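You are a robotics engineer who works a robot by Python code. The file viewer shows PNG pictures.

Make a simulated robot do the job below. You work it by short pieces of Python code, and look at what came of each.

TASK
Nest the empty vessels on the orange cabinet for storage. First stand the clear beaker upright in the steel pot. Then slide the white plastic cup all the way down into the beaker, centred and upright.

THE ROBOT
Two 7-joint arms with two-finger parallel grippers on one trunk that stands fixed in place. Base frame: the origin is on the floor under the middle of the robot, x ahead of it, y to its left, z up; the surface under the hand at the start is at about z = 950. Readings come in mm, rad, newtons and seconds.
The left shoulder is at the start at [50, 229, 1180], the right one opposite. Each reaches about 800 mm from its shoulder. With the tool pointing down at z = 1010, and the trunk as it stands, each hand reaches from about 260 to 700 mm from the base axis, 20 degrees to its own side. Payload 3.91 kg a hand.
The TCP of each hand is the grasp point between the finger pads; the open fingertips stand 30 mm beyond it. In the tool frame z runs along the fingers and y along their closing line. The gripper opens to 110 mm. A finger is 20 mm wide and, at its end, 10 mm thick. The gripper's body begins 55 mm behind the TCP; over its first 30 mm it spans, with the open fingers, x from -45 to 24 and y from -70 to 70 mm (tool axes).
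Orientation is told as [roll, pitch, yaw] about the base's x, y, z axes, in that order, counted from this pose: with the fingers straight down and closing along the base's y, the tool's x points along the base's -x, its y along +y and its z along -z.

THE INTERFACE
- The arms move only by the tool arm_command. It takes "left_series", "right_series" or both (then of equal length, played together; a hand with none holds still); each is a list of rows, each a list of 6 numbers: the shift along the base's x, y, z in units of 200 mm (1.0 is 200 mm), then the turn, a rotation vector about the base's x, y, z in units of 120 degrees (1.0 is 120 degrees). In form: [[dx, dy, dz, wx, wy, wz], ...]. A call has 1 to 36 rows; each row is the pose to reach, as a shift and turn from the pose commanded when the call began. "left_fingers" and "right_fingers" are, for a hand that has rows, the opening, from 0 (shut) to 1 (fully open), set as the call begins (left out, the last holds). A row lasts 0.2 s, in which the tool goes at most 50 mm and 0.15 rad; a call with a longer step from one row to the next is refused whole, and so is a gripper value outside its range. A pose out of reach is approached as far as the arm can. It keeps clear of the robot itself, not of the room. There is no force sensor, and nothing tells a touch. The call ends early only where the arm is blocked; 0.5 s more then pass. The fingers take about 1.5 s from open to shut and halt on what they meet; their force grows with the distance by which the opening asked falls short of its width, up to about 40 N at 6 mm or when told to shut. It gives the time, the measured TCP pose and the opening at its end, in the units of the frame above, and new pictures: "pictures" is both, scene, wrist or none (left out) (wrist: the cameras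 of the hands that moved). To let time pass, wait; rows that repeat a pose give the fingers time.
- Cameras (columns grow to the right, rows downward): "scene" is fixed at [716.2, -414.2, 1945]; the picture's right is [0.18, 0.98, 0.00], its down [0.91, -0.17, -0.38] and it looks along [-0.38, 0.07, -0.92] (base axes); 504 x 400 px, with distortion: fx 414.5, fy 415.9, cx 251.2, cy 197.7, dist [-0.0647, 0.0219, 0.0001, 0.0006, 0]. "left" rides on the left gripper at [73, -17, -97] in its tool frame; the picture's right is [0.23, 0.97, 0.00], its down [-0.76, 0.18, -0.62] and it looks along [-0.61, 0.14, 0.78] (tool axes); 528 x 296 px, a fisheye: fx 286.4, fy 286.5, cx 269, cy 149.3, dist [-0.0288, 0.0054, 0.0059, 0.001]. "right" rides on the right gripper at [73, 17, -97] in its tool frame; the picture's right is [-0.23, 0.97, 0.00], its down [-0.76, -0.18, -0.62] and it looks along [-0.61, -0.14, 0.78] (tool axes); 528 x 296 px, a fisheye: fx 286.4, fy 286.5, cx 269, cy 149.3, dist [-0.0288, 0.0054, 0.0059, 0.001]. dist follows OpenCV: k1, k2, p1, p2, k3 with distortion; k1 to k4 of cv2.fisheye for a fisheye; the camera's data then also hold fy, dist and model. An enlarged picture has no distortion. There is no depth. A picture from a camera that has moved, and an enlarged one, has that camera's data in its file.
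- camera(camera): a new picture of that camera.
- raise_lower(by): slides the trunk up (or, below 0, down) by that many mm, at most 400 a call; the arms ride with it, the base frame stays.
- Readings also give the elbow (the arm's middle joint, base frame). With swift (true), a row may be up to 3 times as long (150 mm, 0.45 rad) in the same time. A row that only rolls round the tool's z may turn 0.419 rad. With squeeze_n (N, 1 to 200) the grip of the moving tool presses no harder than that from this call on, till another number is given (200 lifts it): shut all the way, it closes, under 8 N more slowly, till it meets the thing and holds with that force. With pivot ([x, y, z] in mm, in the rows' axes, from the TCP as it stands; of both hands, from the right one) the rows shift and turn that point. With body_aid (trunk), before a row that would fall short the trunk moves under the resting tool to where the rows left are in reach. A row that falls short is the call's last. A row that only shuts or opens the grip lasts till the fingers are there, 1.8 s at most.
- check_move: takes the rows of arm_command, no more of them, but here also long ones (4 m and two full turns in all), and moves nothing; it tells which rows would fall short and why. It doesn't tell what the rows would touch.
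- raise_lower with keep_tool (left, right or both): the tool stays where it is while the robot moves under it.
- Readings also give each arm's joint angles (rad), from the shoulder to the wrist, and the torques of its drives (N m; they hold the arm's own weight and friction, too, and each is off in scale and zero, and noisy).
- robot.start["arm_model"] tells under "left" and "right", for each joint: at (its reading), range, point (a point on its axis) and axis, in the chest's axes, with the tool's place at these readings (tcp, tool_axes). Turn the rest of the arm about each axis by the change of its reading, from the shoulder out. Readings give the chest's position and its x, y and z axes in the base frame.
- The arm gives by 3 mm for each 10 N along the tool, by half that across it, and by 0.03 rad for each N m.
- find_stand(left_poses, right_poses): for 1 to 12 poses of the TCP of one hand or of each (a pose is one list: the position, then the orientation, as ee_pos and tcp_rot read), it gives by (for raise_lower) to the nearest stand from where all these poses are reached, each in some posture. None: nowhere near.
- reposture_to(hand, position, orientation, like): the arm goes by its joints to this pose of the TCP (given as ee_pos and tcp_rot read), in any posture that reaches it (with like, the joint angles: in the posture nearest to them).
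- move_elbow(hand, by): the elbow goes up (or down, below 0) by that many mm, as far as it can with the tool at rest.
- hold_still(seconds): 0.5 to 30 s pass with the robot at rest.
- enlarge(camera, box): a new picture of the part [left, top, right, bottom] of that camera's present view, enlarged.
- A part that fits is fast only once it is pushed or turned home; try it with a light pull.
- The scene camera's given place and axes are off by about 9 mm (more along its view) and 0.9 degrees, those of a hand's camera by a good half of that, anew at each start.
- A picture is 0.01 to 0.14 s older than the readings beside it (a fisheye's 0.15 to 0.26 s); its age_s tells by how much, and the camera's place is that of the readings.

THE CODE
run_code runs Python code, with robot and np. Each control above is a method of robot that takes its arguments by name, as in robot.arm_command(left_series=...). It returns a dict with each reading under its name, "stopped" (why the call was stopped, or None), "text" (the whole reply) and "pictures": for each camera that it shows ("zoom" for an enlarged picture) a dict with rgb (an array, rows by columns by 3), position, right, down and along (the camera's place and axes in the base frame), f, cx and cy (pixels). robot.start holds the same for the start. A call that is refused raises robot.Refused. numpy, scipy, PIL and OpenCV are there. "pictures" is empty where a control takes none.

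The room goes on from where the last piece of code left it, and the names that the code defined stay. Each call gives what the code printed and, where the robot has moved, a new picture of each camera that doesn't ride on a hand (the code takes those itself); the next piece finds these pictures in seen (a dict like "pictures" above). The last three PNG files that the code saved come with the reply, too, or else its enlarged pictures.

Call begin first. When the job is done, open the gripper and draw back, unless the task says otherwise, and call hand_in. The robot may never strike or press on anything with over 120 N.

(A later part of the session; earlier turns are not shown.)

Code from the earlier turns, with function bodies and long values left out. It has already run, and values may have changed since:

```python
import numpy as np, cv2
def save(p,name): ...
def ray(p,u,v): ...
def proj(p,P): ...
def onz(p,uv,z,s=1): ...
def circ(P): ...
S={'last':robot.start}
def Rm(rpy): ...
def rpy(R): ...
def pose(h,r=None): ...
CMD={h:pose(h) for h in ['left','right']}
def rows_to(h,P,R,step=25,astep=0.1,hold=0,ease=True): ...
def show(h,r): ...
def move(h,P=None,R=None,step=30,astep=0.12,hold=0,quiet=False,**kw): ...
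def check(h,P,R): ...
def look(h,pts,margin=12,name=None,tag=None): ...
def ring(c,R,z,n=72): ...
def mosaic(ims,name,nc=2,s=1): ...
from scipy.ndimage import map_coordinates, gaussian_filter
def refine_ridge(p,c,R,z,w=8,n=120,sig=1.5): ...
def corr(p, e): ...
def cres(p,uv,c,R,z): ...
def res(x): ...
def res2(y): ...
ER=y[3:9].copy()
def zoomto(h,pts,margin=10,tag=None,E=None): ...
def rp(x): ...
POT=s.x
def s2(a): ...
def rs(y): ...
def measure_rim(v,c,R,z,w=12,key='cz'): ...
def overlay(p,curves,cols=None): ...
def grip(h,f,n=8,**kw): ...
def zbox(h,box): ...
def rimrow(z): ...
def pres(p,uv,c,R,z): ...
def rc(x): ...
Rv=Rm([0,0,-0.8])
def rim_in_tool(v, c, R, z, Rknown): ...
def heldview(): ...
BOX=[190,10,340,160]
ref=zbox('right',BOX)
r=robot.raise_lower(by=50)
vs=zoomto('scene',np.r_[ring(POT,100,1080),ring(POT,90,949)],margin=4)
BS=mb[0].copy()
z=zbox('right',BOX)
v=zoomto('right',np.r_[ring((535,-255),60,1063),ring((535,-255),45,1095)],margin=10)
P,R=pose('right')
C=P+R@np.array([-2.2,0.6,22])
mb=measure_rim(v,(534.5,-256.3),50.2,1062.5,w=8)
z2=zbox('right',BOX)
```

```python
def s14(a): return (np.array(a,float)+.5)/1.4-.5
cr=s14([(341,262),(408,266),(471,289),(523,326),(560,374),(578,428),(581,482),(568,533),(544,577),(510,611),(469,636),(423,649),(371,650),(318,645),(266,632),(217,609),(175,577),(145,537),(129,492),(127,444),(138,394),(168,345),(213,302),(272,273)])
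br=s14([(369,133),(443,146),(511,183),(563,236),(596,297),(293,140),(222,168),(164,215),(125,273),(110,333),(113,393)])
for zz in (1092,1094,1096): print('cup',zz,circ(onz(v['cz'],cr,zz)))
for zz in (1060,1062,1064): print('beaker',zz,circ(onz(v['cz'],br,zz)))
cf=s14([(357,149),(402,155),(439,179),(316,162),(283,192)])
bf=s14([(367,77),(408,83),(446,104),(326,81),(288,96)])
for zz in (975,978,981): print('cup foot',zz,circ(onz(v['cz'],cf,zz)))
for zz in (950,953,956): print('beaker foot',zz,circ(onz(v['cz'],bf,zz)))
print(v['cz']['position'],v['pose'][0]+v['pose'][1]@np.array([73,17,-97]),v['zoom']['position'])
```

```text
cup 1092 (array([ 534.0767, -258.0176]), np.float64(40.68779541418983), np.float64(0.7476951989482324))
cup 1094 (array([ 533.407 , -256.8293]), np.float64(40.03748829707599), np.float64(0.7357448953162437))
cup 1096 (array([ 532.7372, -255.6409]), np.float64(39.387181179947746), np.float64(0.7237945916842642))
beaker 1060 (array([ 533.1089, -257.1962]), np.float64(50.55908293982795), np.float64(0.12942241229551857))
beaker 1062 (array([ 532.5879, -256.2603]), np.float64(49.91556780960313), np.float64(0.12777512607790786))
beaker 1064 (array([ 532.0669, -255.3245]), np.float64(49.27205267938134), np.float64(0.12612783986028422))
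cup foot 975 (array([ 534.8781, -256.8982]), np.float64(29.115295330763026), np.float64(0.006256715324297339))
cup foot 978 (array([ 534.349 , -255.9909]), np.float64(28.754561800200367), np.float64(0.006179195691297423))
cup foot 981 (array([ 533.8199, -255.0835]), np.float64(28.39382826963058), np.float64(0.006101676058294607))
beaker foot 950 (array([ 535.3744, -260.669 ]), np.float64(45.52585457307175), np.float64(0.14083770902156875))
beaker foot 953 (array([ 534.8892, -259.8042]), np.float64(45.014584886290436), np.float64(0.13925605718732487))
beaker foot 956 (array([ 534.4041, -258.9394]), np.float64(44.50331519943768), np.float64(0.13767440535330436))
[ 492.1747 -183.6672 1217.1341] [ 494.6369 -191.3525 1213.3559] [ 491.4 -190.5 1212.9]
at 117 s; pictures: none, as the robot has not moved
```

```python
BX2=[160,0,380,200]
def edgeinfo(z):
    g=gaussian_filter(z['rgb'].astype(float).mean(2),1); return g
seq=[]; 
for zt in (1099,1095,1093):
    r=move('right',[532.8,-255.2,zt],Rv,step=5,hold=2); print('   tq',r['right_joint torques']); seq.append(zbox('right',BOX))
vz=zbox('right',BX2)
mosaic([z['rgb'] for z in seq],'z.png',3,0.9)
mosaic([vz['rgb']],'m.png',1,2)
for zz in seq:
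    a=cv2.cvtColor(z2['rgb'],cv2.COLOR_RGB2GRAY).astype(np.float32); b=cv2.cvtColor(zz['rgb'],cv2.COLOR_RGB2GRAY).astype(np.float32)
    res_=cv2.matchTemplate(b[150:250,170:370],a[170:230,190:350],cv2.TM_CCOEFF_NORMED); print(np.array(np.unravel_index(res_.argmax(),res_.shape))-20,res_.max())
```

```text
right t 118.1 pos [530.0, -256.0, 1098.6] rot [-0.001, 0.001, -0.801] gap 81.3 stopped None 
    q [-1.065, 2.477, 0.953, 1.435, -1.134, 1.36, -1.74] elbow [275.2, -409.3, 1342.4] chest z 1229.9
   tq [14.49, 2.61, 5.99, -1.15, -0.03, 0.0, -0.01]
right t 119.0 pos [532.4, -255.4, 1096.1] rot [-0.001, 0.001, -0.801] gap 81.3 stopped None 
    q [-1.07, 2.478, 0.949, 1.436, -1.136, 1.354, -1.738] elbow [277.7, -406.4, 1343.7] chest z 1230.0
   tq [13.72, 2.62, 4.88, -0.84, -0.02, 0.1, 0.0]
right t 119.7 pos [531.8, -255.0, 1095.5] rot [0.002, -0.002, -0.801] gap 81.3 stopped None 
    q [-1.07, 2.478, 0.949, 1.436, -1.138, 1.349, -1.738] elbow [277.7, -406.4, 1343.7] chest z 1230.0
   tq [12.16, 1.62, 4.27, -0.05, 0.01, -0.02, 0.03]
[0 0] 0.99500495
[0 0] 0.9921985
[1 1] 0.98552877
at 120 s; pictures: scene, z.png, m.png
```

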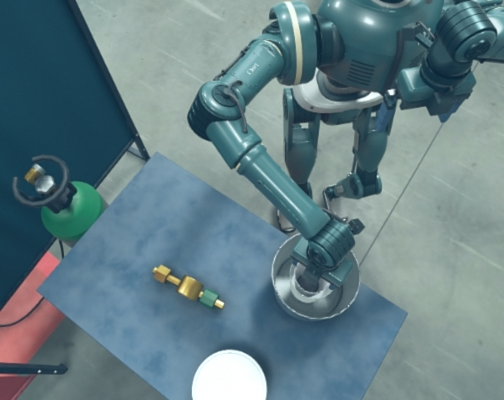

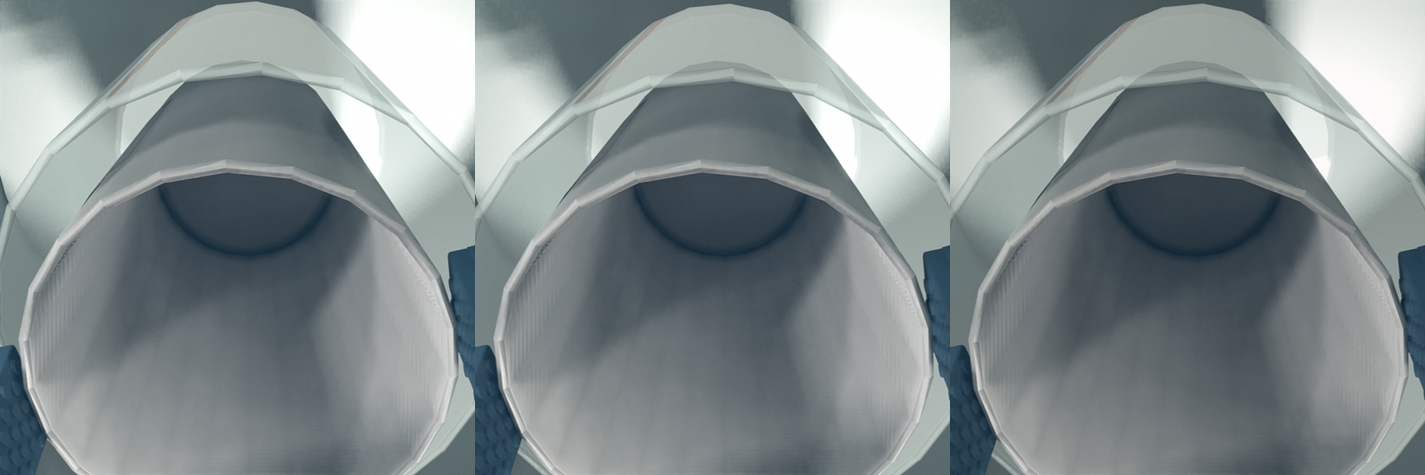

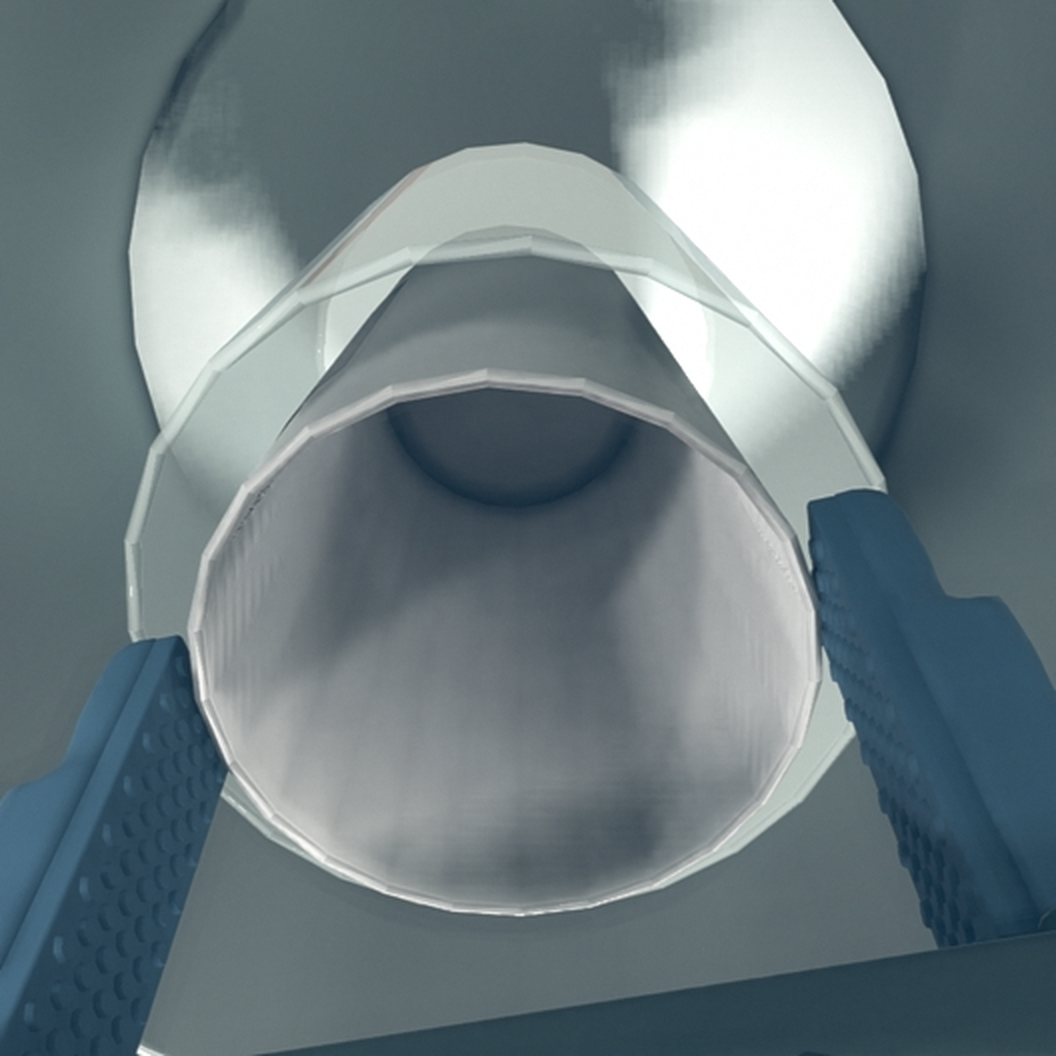

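```python
cz=corr(vz,ER)
cr=s2([(489,379),(584,387),(671,418),(743,473),(791,541),(815,613),(818,682),(799,748),(765,807),(718,856),(659,890),(593,909),(524,914),(454,909),(386,893),(323,863),(269,822),(226,769),(200,704),(194,633),(207,559),(246,489),(310,433),(394,395)])
br=s2([(531,245),(650,266),(753,320),(833,394),(881,484),(412,254),(302,298),(214,368),(156,451),(131,543),(136,632),(802,797),(742,850),(271,837)])
for zz in (1072,1074,1076): print('cup',zz,circ(onz(cz,cr,zz)))
for zz in (1060,1062,1064): print('beaker',zz,circ(onz(cz,br,zz)))
```

```text
cup 1072 (array([ 532.9781, -258.1345]), np.float64(40.71537449435308), np.float64(0.4718939379737319))
cup 1074 (array([ 532.3096, -256.9431]), np.float64(40.06306272542092), np.float64(0.46433360055202055))
cup 1076 (array([ 531.6412, -255.7516]), np.float64(39.4107509564881), np.float64(0.4567732631302991))
beaker 1060 (array([ 533.6449, -258.0494]), np.float64(51.97341260552322), np.float64(0.16622949016292393))
beaker 1062 (array([ 533.0253, -256.9637]), np.float64(51.213756719969346), np.float64(0.16379983999709388))
beaker 1064 (array([ 532.4057, -255.8779]), np.float64(50.454100834414014), np.float64(0.1613701898312677))
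at 120 s; pictures: none, as the robot has not moved
```

```python
r=move('right',[532.8,-255.2,1096.5],Rv,step=3,hold=3); print('   tq',r['right_joint torques'])
vz2=zbox('right',BX2)
a=vz['rgb']; b=vz2['rgb']
for nm,(u,w_) in dict(left=(131,543),left2=(156,451),right=(833,394),top=(531,245),cup=(489,379),cupl=(207,559),foot=(523,143),potl=(130,255),potr=(920,200)).items():
    u=int(u/2); w_=int(w_/2); A=cv2.resize(a[w_-12:w_+13,u-12:u+13],None,fx=4,fy=4,interpolation=cv2.INTER_CUBIC); B=cv2.resize(b[w_-20:w_+21,u-20:u+21],None,fx=4,fy=4,interpolation=cv2.INTER_CUBIC)
    rr=cv2.matchTemplate(B,A,cv2.TM_CCOEFF_NORMED); print(nm,(np.array(np.unravel_index(rr.argmax(),rr.shape))[::-1]-32)/4,round(float(rr.max()),3))
print(vz['f'])
L=zbox('right',[165,100,225,160]); Rr_=zbox('right',[315,60,375,120])
mosaic([a,b,L['rgb'],Rr_['rgb']],'m.png')
```

```text
right t 120.8 pos [531.4, -255.2, 1096.4] rot [0.0, -0.001, -0.801] gap 81.3 stopped None 
    q [-1.068, 2.48, 0.949, 1.435, -1.134, 1.354, -1.74] elbow [281.1, -406.5, 1345.0] chest z 1229.9
   tq [15.09, 2.66, 5.99, -1.04, -0.04, 0.03, 0.05]
left [ 1. -1.] 0.996
left2 [ 1.   -0.75] 0.997
right [0. 0.] 0.998
top [0. 0.] 0.994
cup [0.25 0.5 ] 0.996
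cupl [-0.5  0.5] 0.995
foot [1.  0.5] 0.998
potl [1.25 0.5 ] 0.998
potr [0.25 0.  ] 0.999
579.9
at 121 s; pictures: scene, m.png
```

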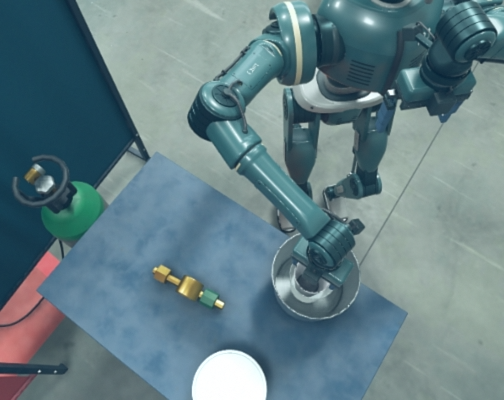

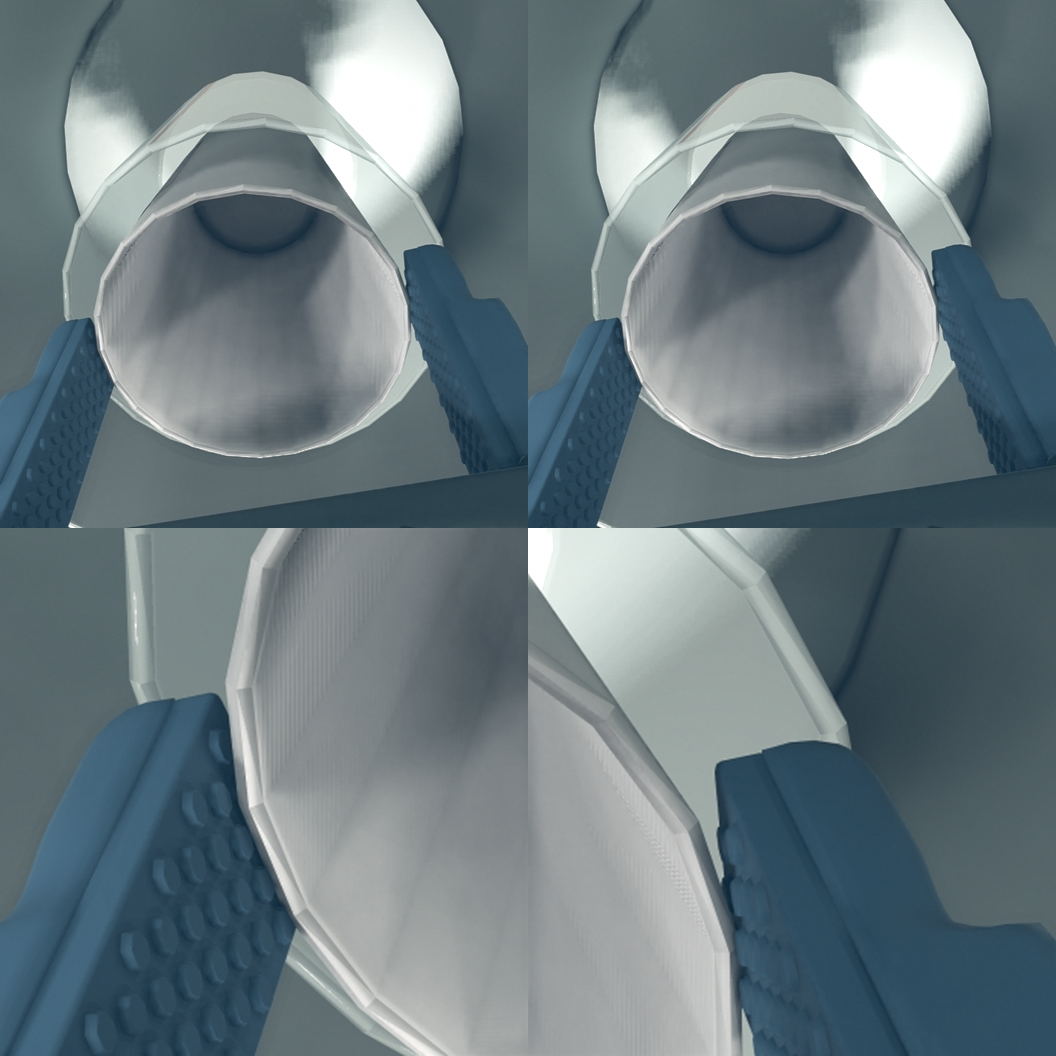

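```python
move('right',[532.8,-255.2,1095.3],Rv,step=3,hold=1)
grip('right',0.82,n=6)
vz3=zbox('right',BX2)
move('right',[532.8,-255.2,1125],Rv,step=8,hold=1)
grip('right',1,n=3)
vz4=zbox('right',BX2)
mosaic([vz3['rgb'],vz4['rgb']],'m.png',2,1.4)
```

```text
right t 121.3 pos [532.6, -255.0, 1094.8] rot [0.0, -0.001, -0.801] gap 81.3 stopped None 
    q [-1.07, 2.48, 0.949, 1.435, -1.134, 1.351, -1.738] elbow [276.9, -405.7, 1342.6] chest z 1229.9
right t 122.9 pos [532.7, -255.8, 1097.1] rot [0.0, -0.001, -0.801] gap 90.4 stopped None 
    q [-1.07, 2.478, 0.948, 1.436, -1.134, 1.351, -1.74] elbow [280.8, -407.3, 1344.2] chest z 1229.9
right t 124.5 pos [531.7, -254.7, 1125.7] rot [0.0, -0.001, -0.801] gap 90.4 stopped None 
    q [-1.019, 2.485, 0.958, 1.415, -1.103, 1.408, -1.754] elbow [271.7, -405.1, 1353.1] chest z 1229.9
right t 125.6 pos [531.8, -254.7, 1125.7] rot [0.0, -0.001, -0.801] gap 109.8 stopped None 
    q [-1.019, 2.485, 0.958, 1.415, -1.103, 1.408, -1.754] elbow [271.7, -405.1, 1353.1] chest z 1229.9
at 126 s; pictures: scene, m.png
```

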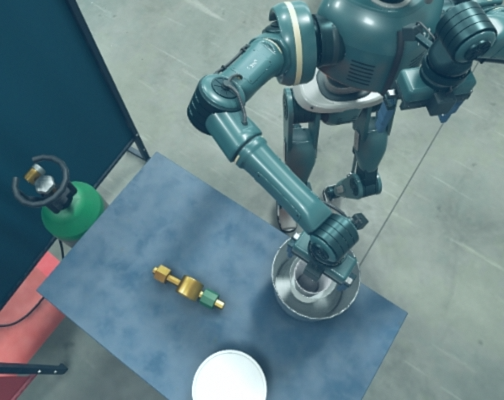

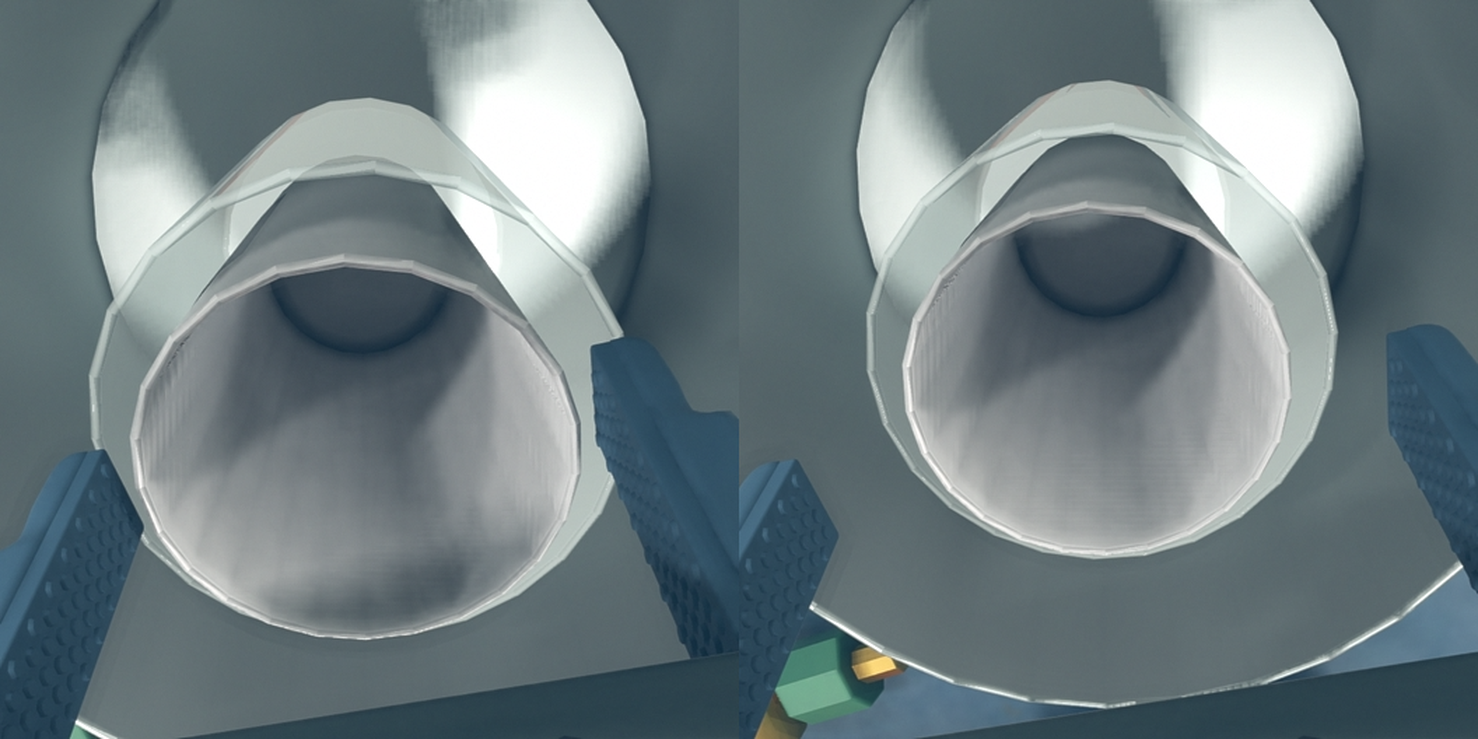

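```python
move('right',[525,-262,1220],Rv,step=25,quiet=True)
move('right',[340,-400,1290],Rm([0,0,-0.4]),step=30,hold=1)
r=robot.hold_still(seconds=3); S['last']=r
vs=zoomto('scene',np.r_[ring(POT,100,1080),ring(POT,90,949)],margin=4)
print('pot',measure_rim(vs,POT[:2],92.7,1078.6,w=6))
mb=measure_rim(vs,(533,-257),50,1062.5,w=4); print('beaker',mb)
mc=measure_rim(vs,(533,-257),39.8,1074,w=4); print('cup',mc)
mosaic([vs['zoom']['rgb']],'m.png',1,2)
now=robot.camera(camera='scene')['pictures']['scene']['rgb']
mosaic([robot.start['pictures']['scene']['rgb'],now],'f.png',2,1.4)
```

```text
right t 127.2 pos [522.3, -263.5, 1220.9] rot [0.0, -0.001, -0.801] gap 109.8 stopped None 
    q [-0.88, 2.505, 1.007, 1.312, -1.025, 1.614, -1.81] elbow [258.3, -399.1, 1387.2] chest z 1229.8
OFF BY 3.217141588429146 time: 127.2
left_ee_pos: [346.5, -63.2, 1343.3]
left_tcp_rot: [-0.003, -0.001, 0.002]
left_finger_gap: 110.0
left_joint angles: [2.164, -0.005, -1.283, 1.271, -1.042, 1.967, -1.667]
left_joint torques: [11.53, 3.09, 5.06, -3.24, 0.05, -0.01, 0.03]
left_elbow: [302.1, 209.7, 1406.9]
right_ee_pos: [522.3, -263.5, 1220.9]
right_tcp_rot: [0.0, -0.001, -0.801]
right_finger_gap: 109.8
right_joint angles: [-0.88, 2.505, 1.007, 1.312, -1.025, 1.614, -1.81]
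right_joint torques: [14.01, 3.5, 5.48, -1.85, -0.08, 0.0, 0.05]
right_elbow: [258.3, -399.1, 1387.2]
right joints allow a turn about the tool's z of: [4.887, -1.222]
trunk travel left (down, up): [-450.0, 53.0]
chest position: [-1.0, 0.4, 1229.8]
chest axes: [[1.0, 0.0, 0.0], [0.0, 1.0, 0.0], [0.0, 0.0, 1.0]]
right t 130.2 pos [338.9, -400.0, 1288.6] rot [0.001, 0.004, -0.401] gap 109.8 stopped None 
    q [-0.164, 1.972, 0.691, 1.763, -1.044, 1.953, -2.271] elbow [87.0, -507.8, 1357.4] chest z 1230.4
pot (array([ 534.4974, -254.1094,   92.7447]), 115, np.float64(0.18686207569642477))
beaker (array([ 533.3256, -257.5228,   49.9723]), 102, np.float64(0.15758976948808723))
cup (array([ 534.329 , -259.8492,   39.9393]), 118, np.float64(0.3523139556511232))
at 133 s; pictures: scene, m.png, f.png
```

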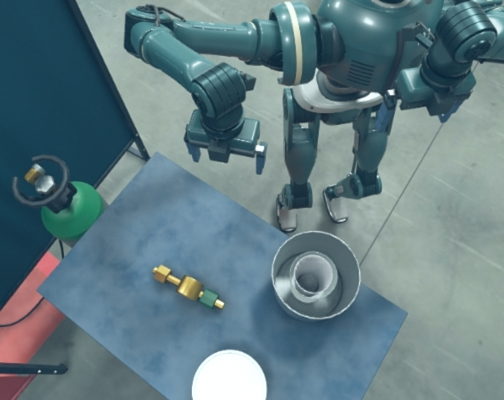

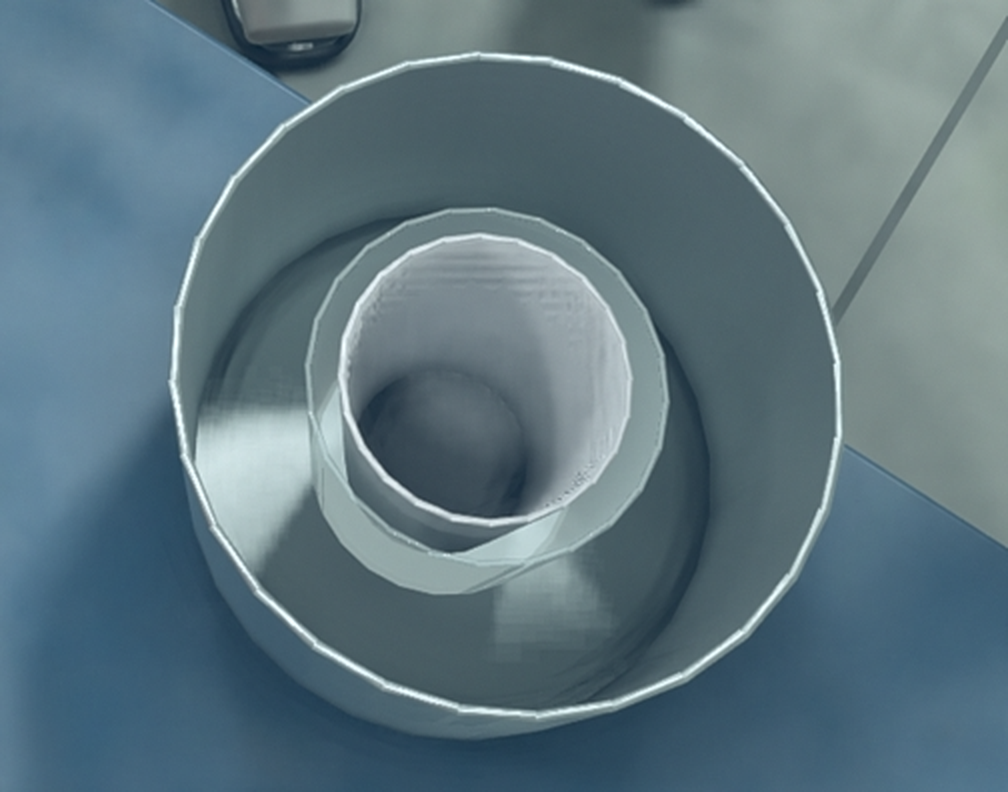

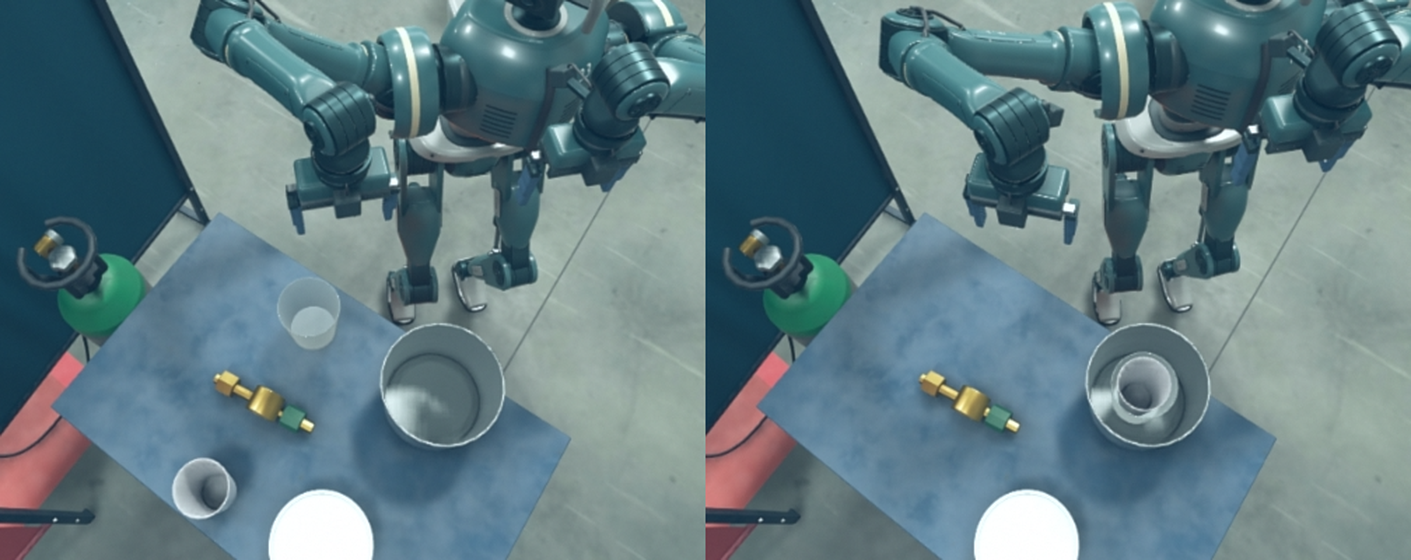

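```python
cw=corr(vz4,ER)
def s14b(a): return (np.array(a,float)-[739,0]+.5)/1.4-.5
cr_w=s14b([(1087,206),(1144,212),(1197,231),(1240,263),(1271,303),(1288,349),(1288,397),(1275,443),(1251,483),(1217,516),(1176,540),(1130,552),(1083,552),(1035,543),(991,524),(953,496),(925,459),(909,416),(908,369),(921,322),(946,277),(985,241),(1033,217)])
br_w=s14b([(1111,131),(1176,142),(1236,171),(1286,218),(1319,273),(1334,335),(1329,396),(1307,451),(1270,498),(1043,137),(978,163),(925,204),(888,257),(870,315),(872,374),(891,430),(924,479)])
cr_s=s2([(481,235),(518,241),(554,254),(585,277),(609,307),(625,342),(630,380),(626,417),(612,452),(590,482),(561,505),(527,518),(489,523),(452,517),(416,502),(385,479),(361,449),(346,414),(342,377),(345,340),(358,305),(380,275),(409,252),(444,239)])
br_s=s2([(493,209),(538,218),(581,238),(618,268),(645,307),(663,351),(667,397),(659,443),(640,485),(611,522),(573,549),(447,211),(402,225),(363,251),(333,286),(314,326),(307,371),(312,417),(330,460),(358,499),(394,531),(438,553)])
for nm,p,a,b in (('wrist',cw,cr_w,br_w),('scene',vs['cz'],cr_s,br_s)):
    for dz in (8,10,12):
        A=circ(onz(p,a,1062.7+dz)); B=circ(onz(p,b,1062.7)); print(nm,dz,A[0]-B[0],round(A[1],2),round(B[1],2))
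```

```text
wrist 8 [-0.1576 -1.5695] 40.94 50.88
wrist 10 [-0.698  -0.6158] 40.41 50.88
wrist 12 [-1.2384  0.3378] 39.89 50.88
scene 8 [-0.0074 -1.6682] 40.88 50.96
scene 10 [ 0.3908 -2.0271] 40.79 50.96
scene 12 [ 0.789 -2.386] 40.69 50.96
at 133 s; pictures: none, as the robot has not moved
```

Request:
hand_in()

```text
Handed in.
```

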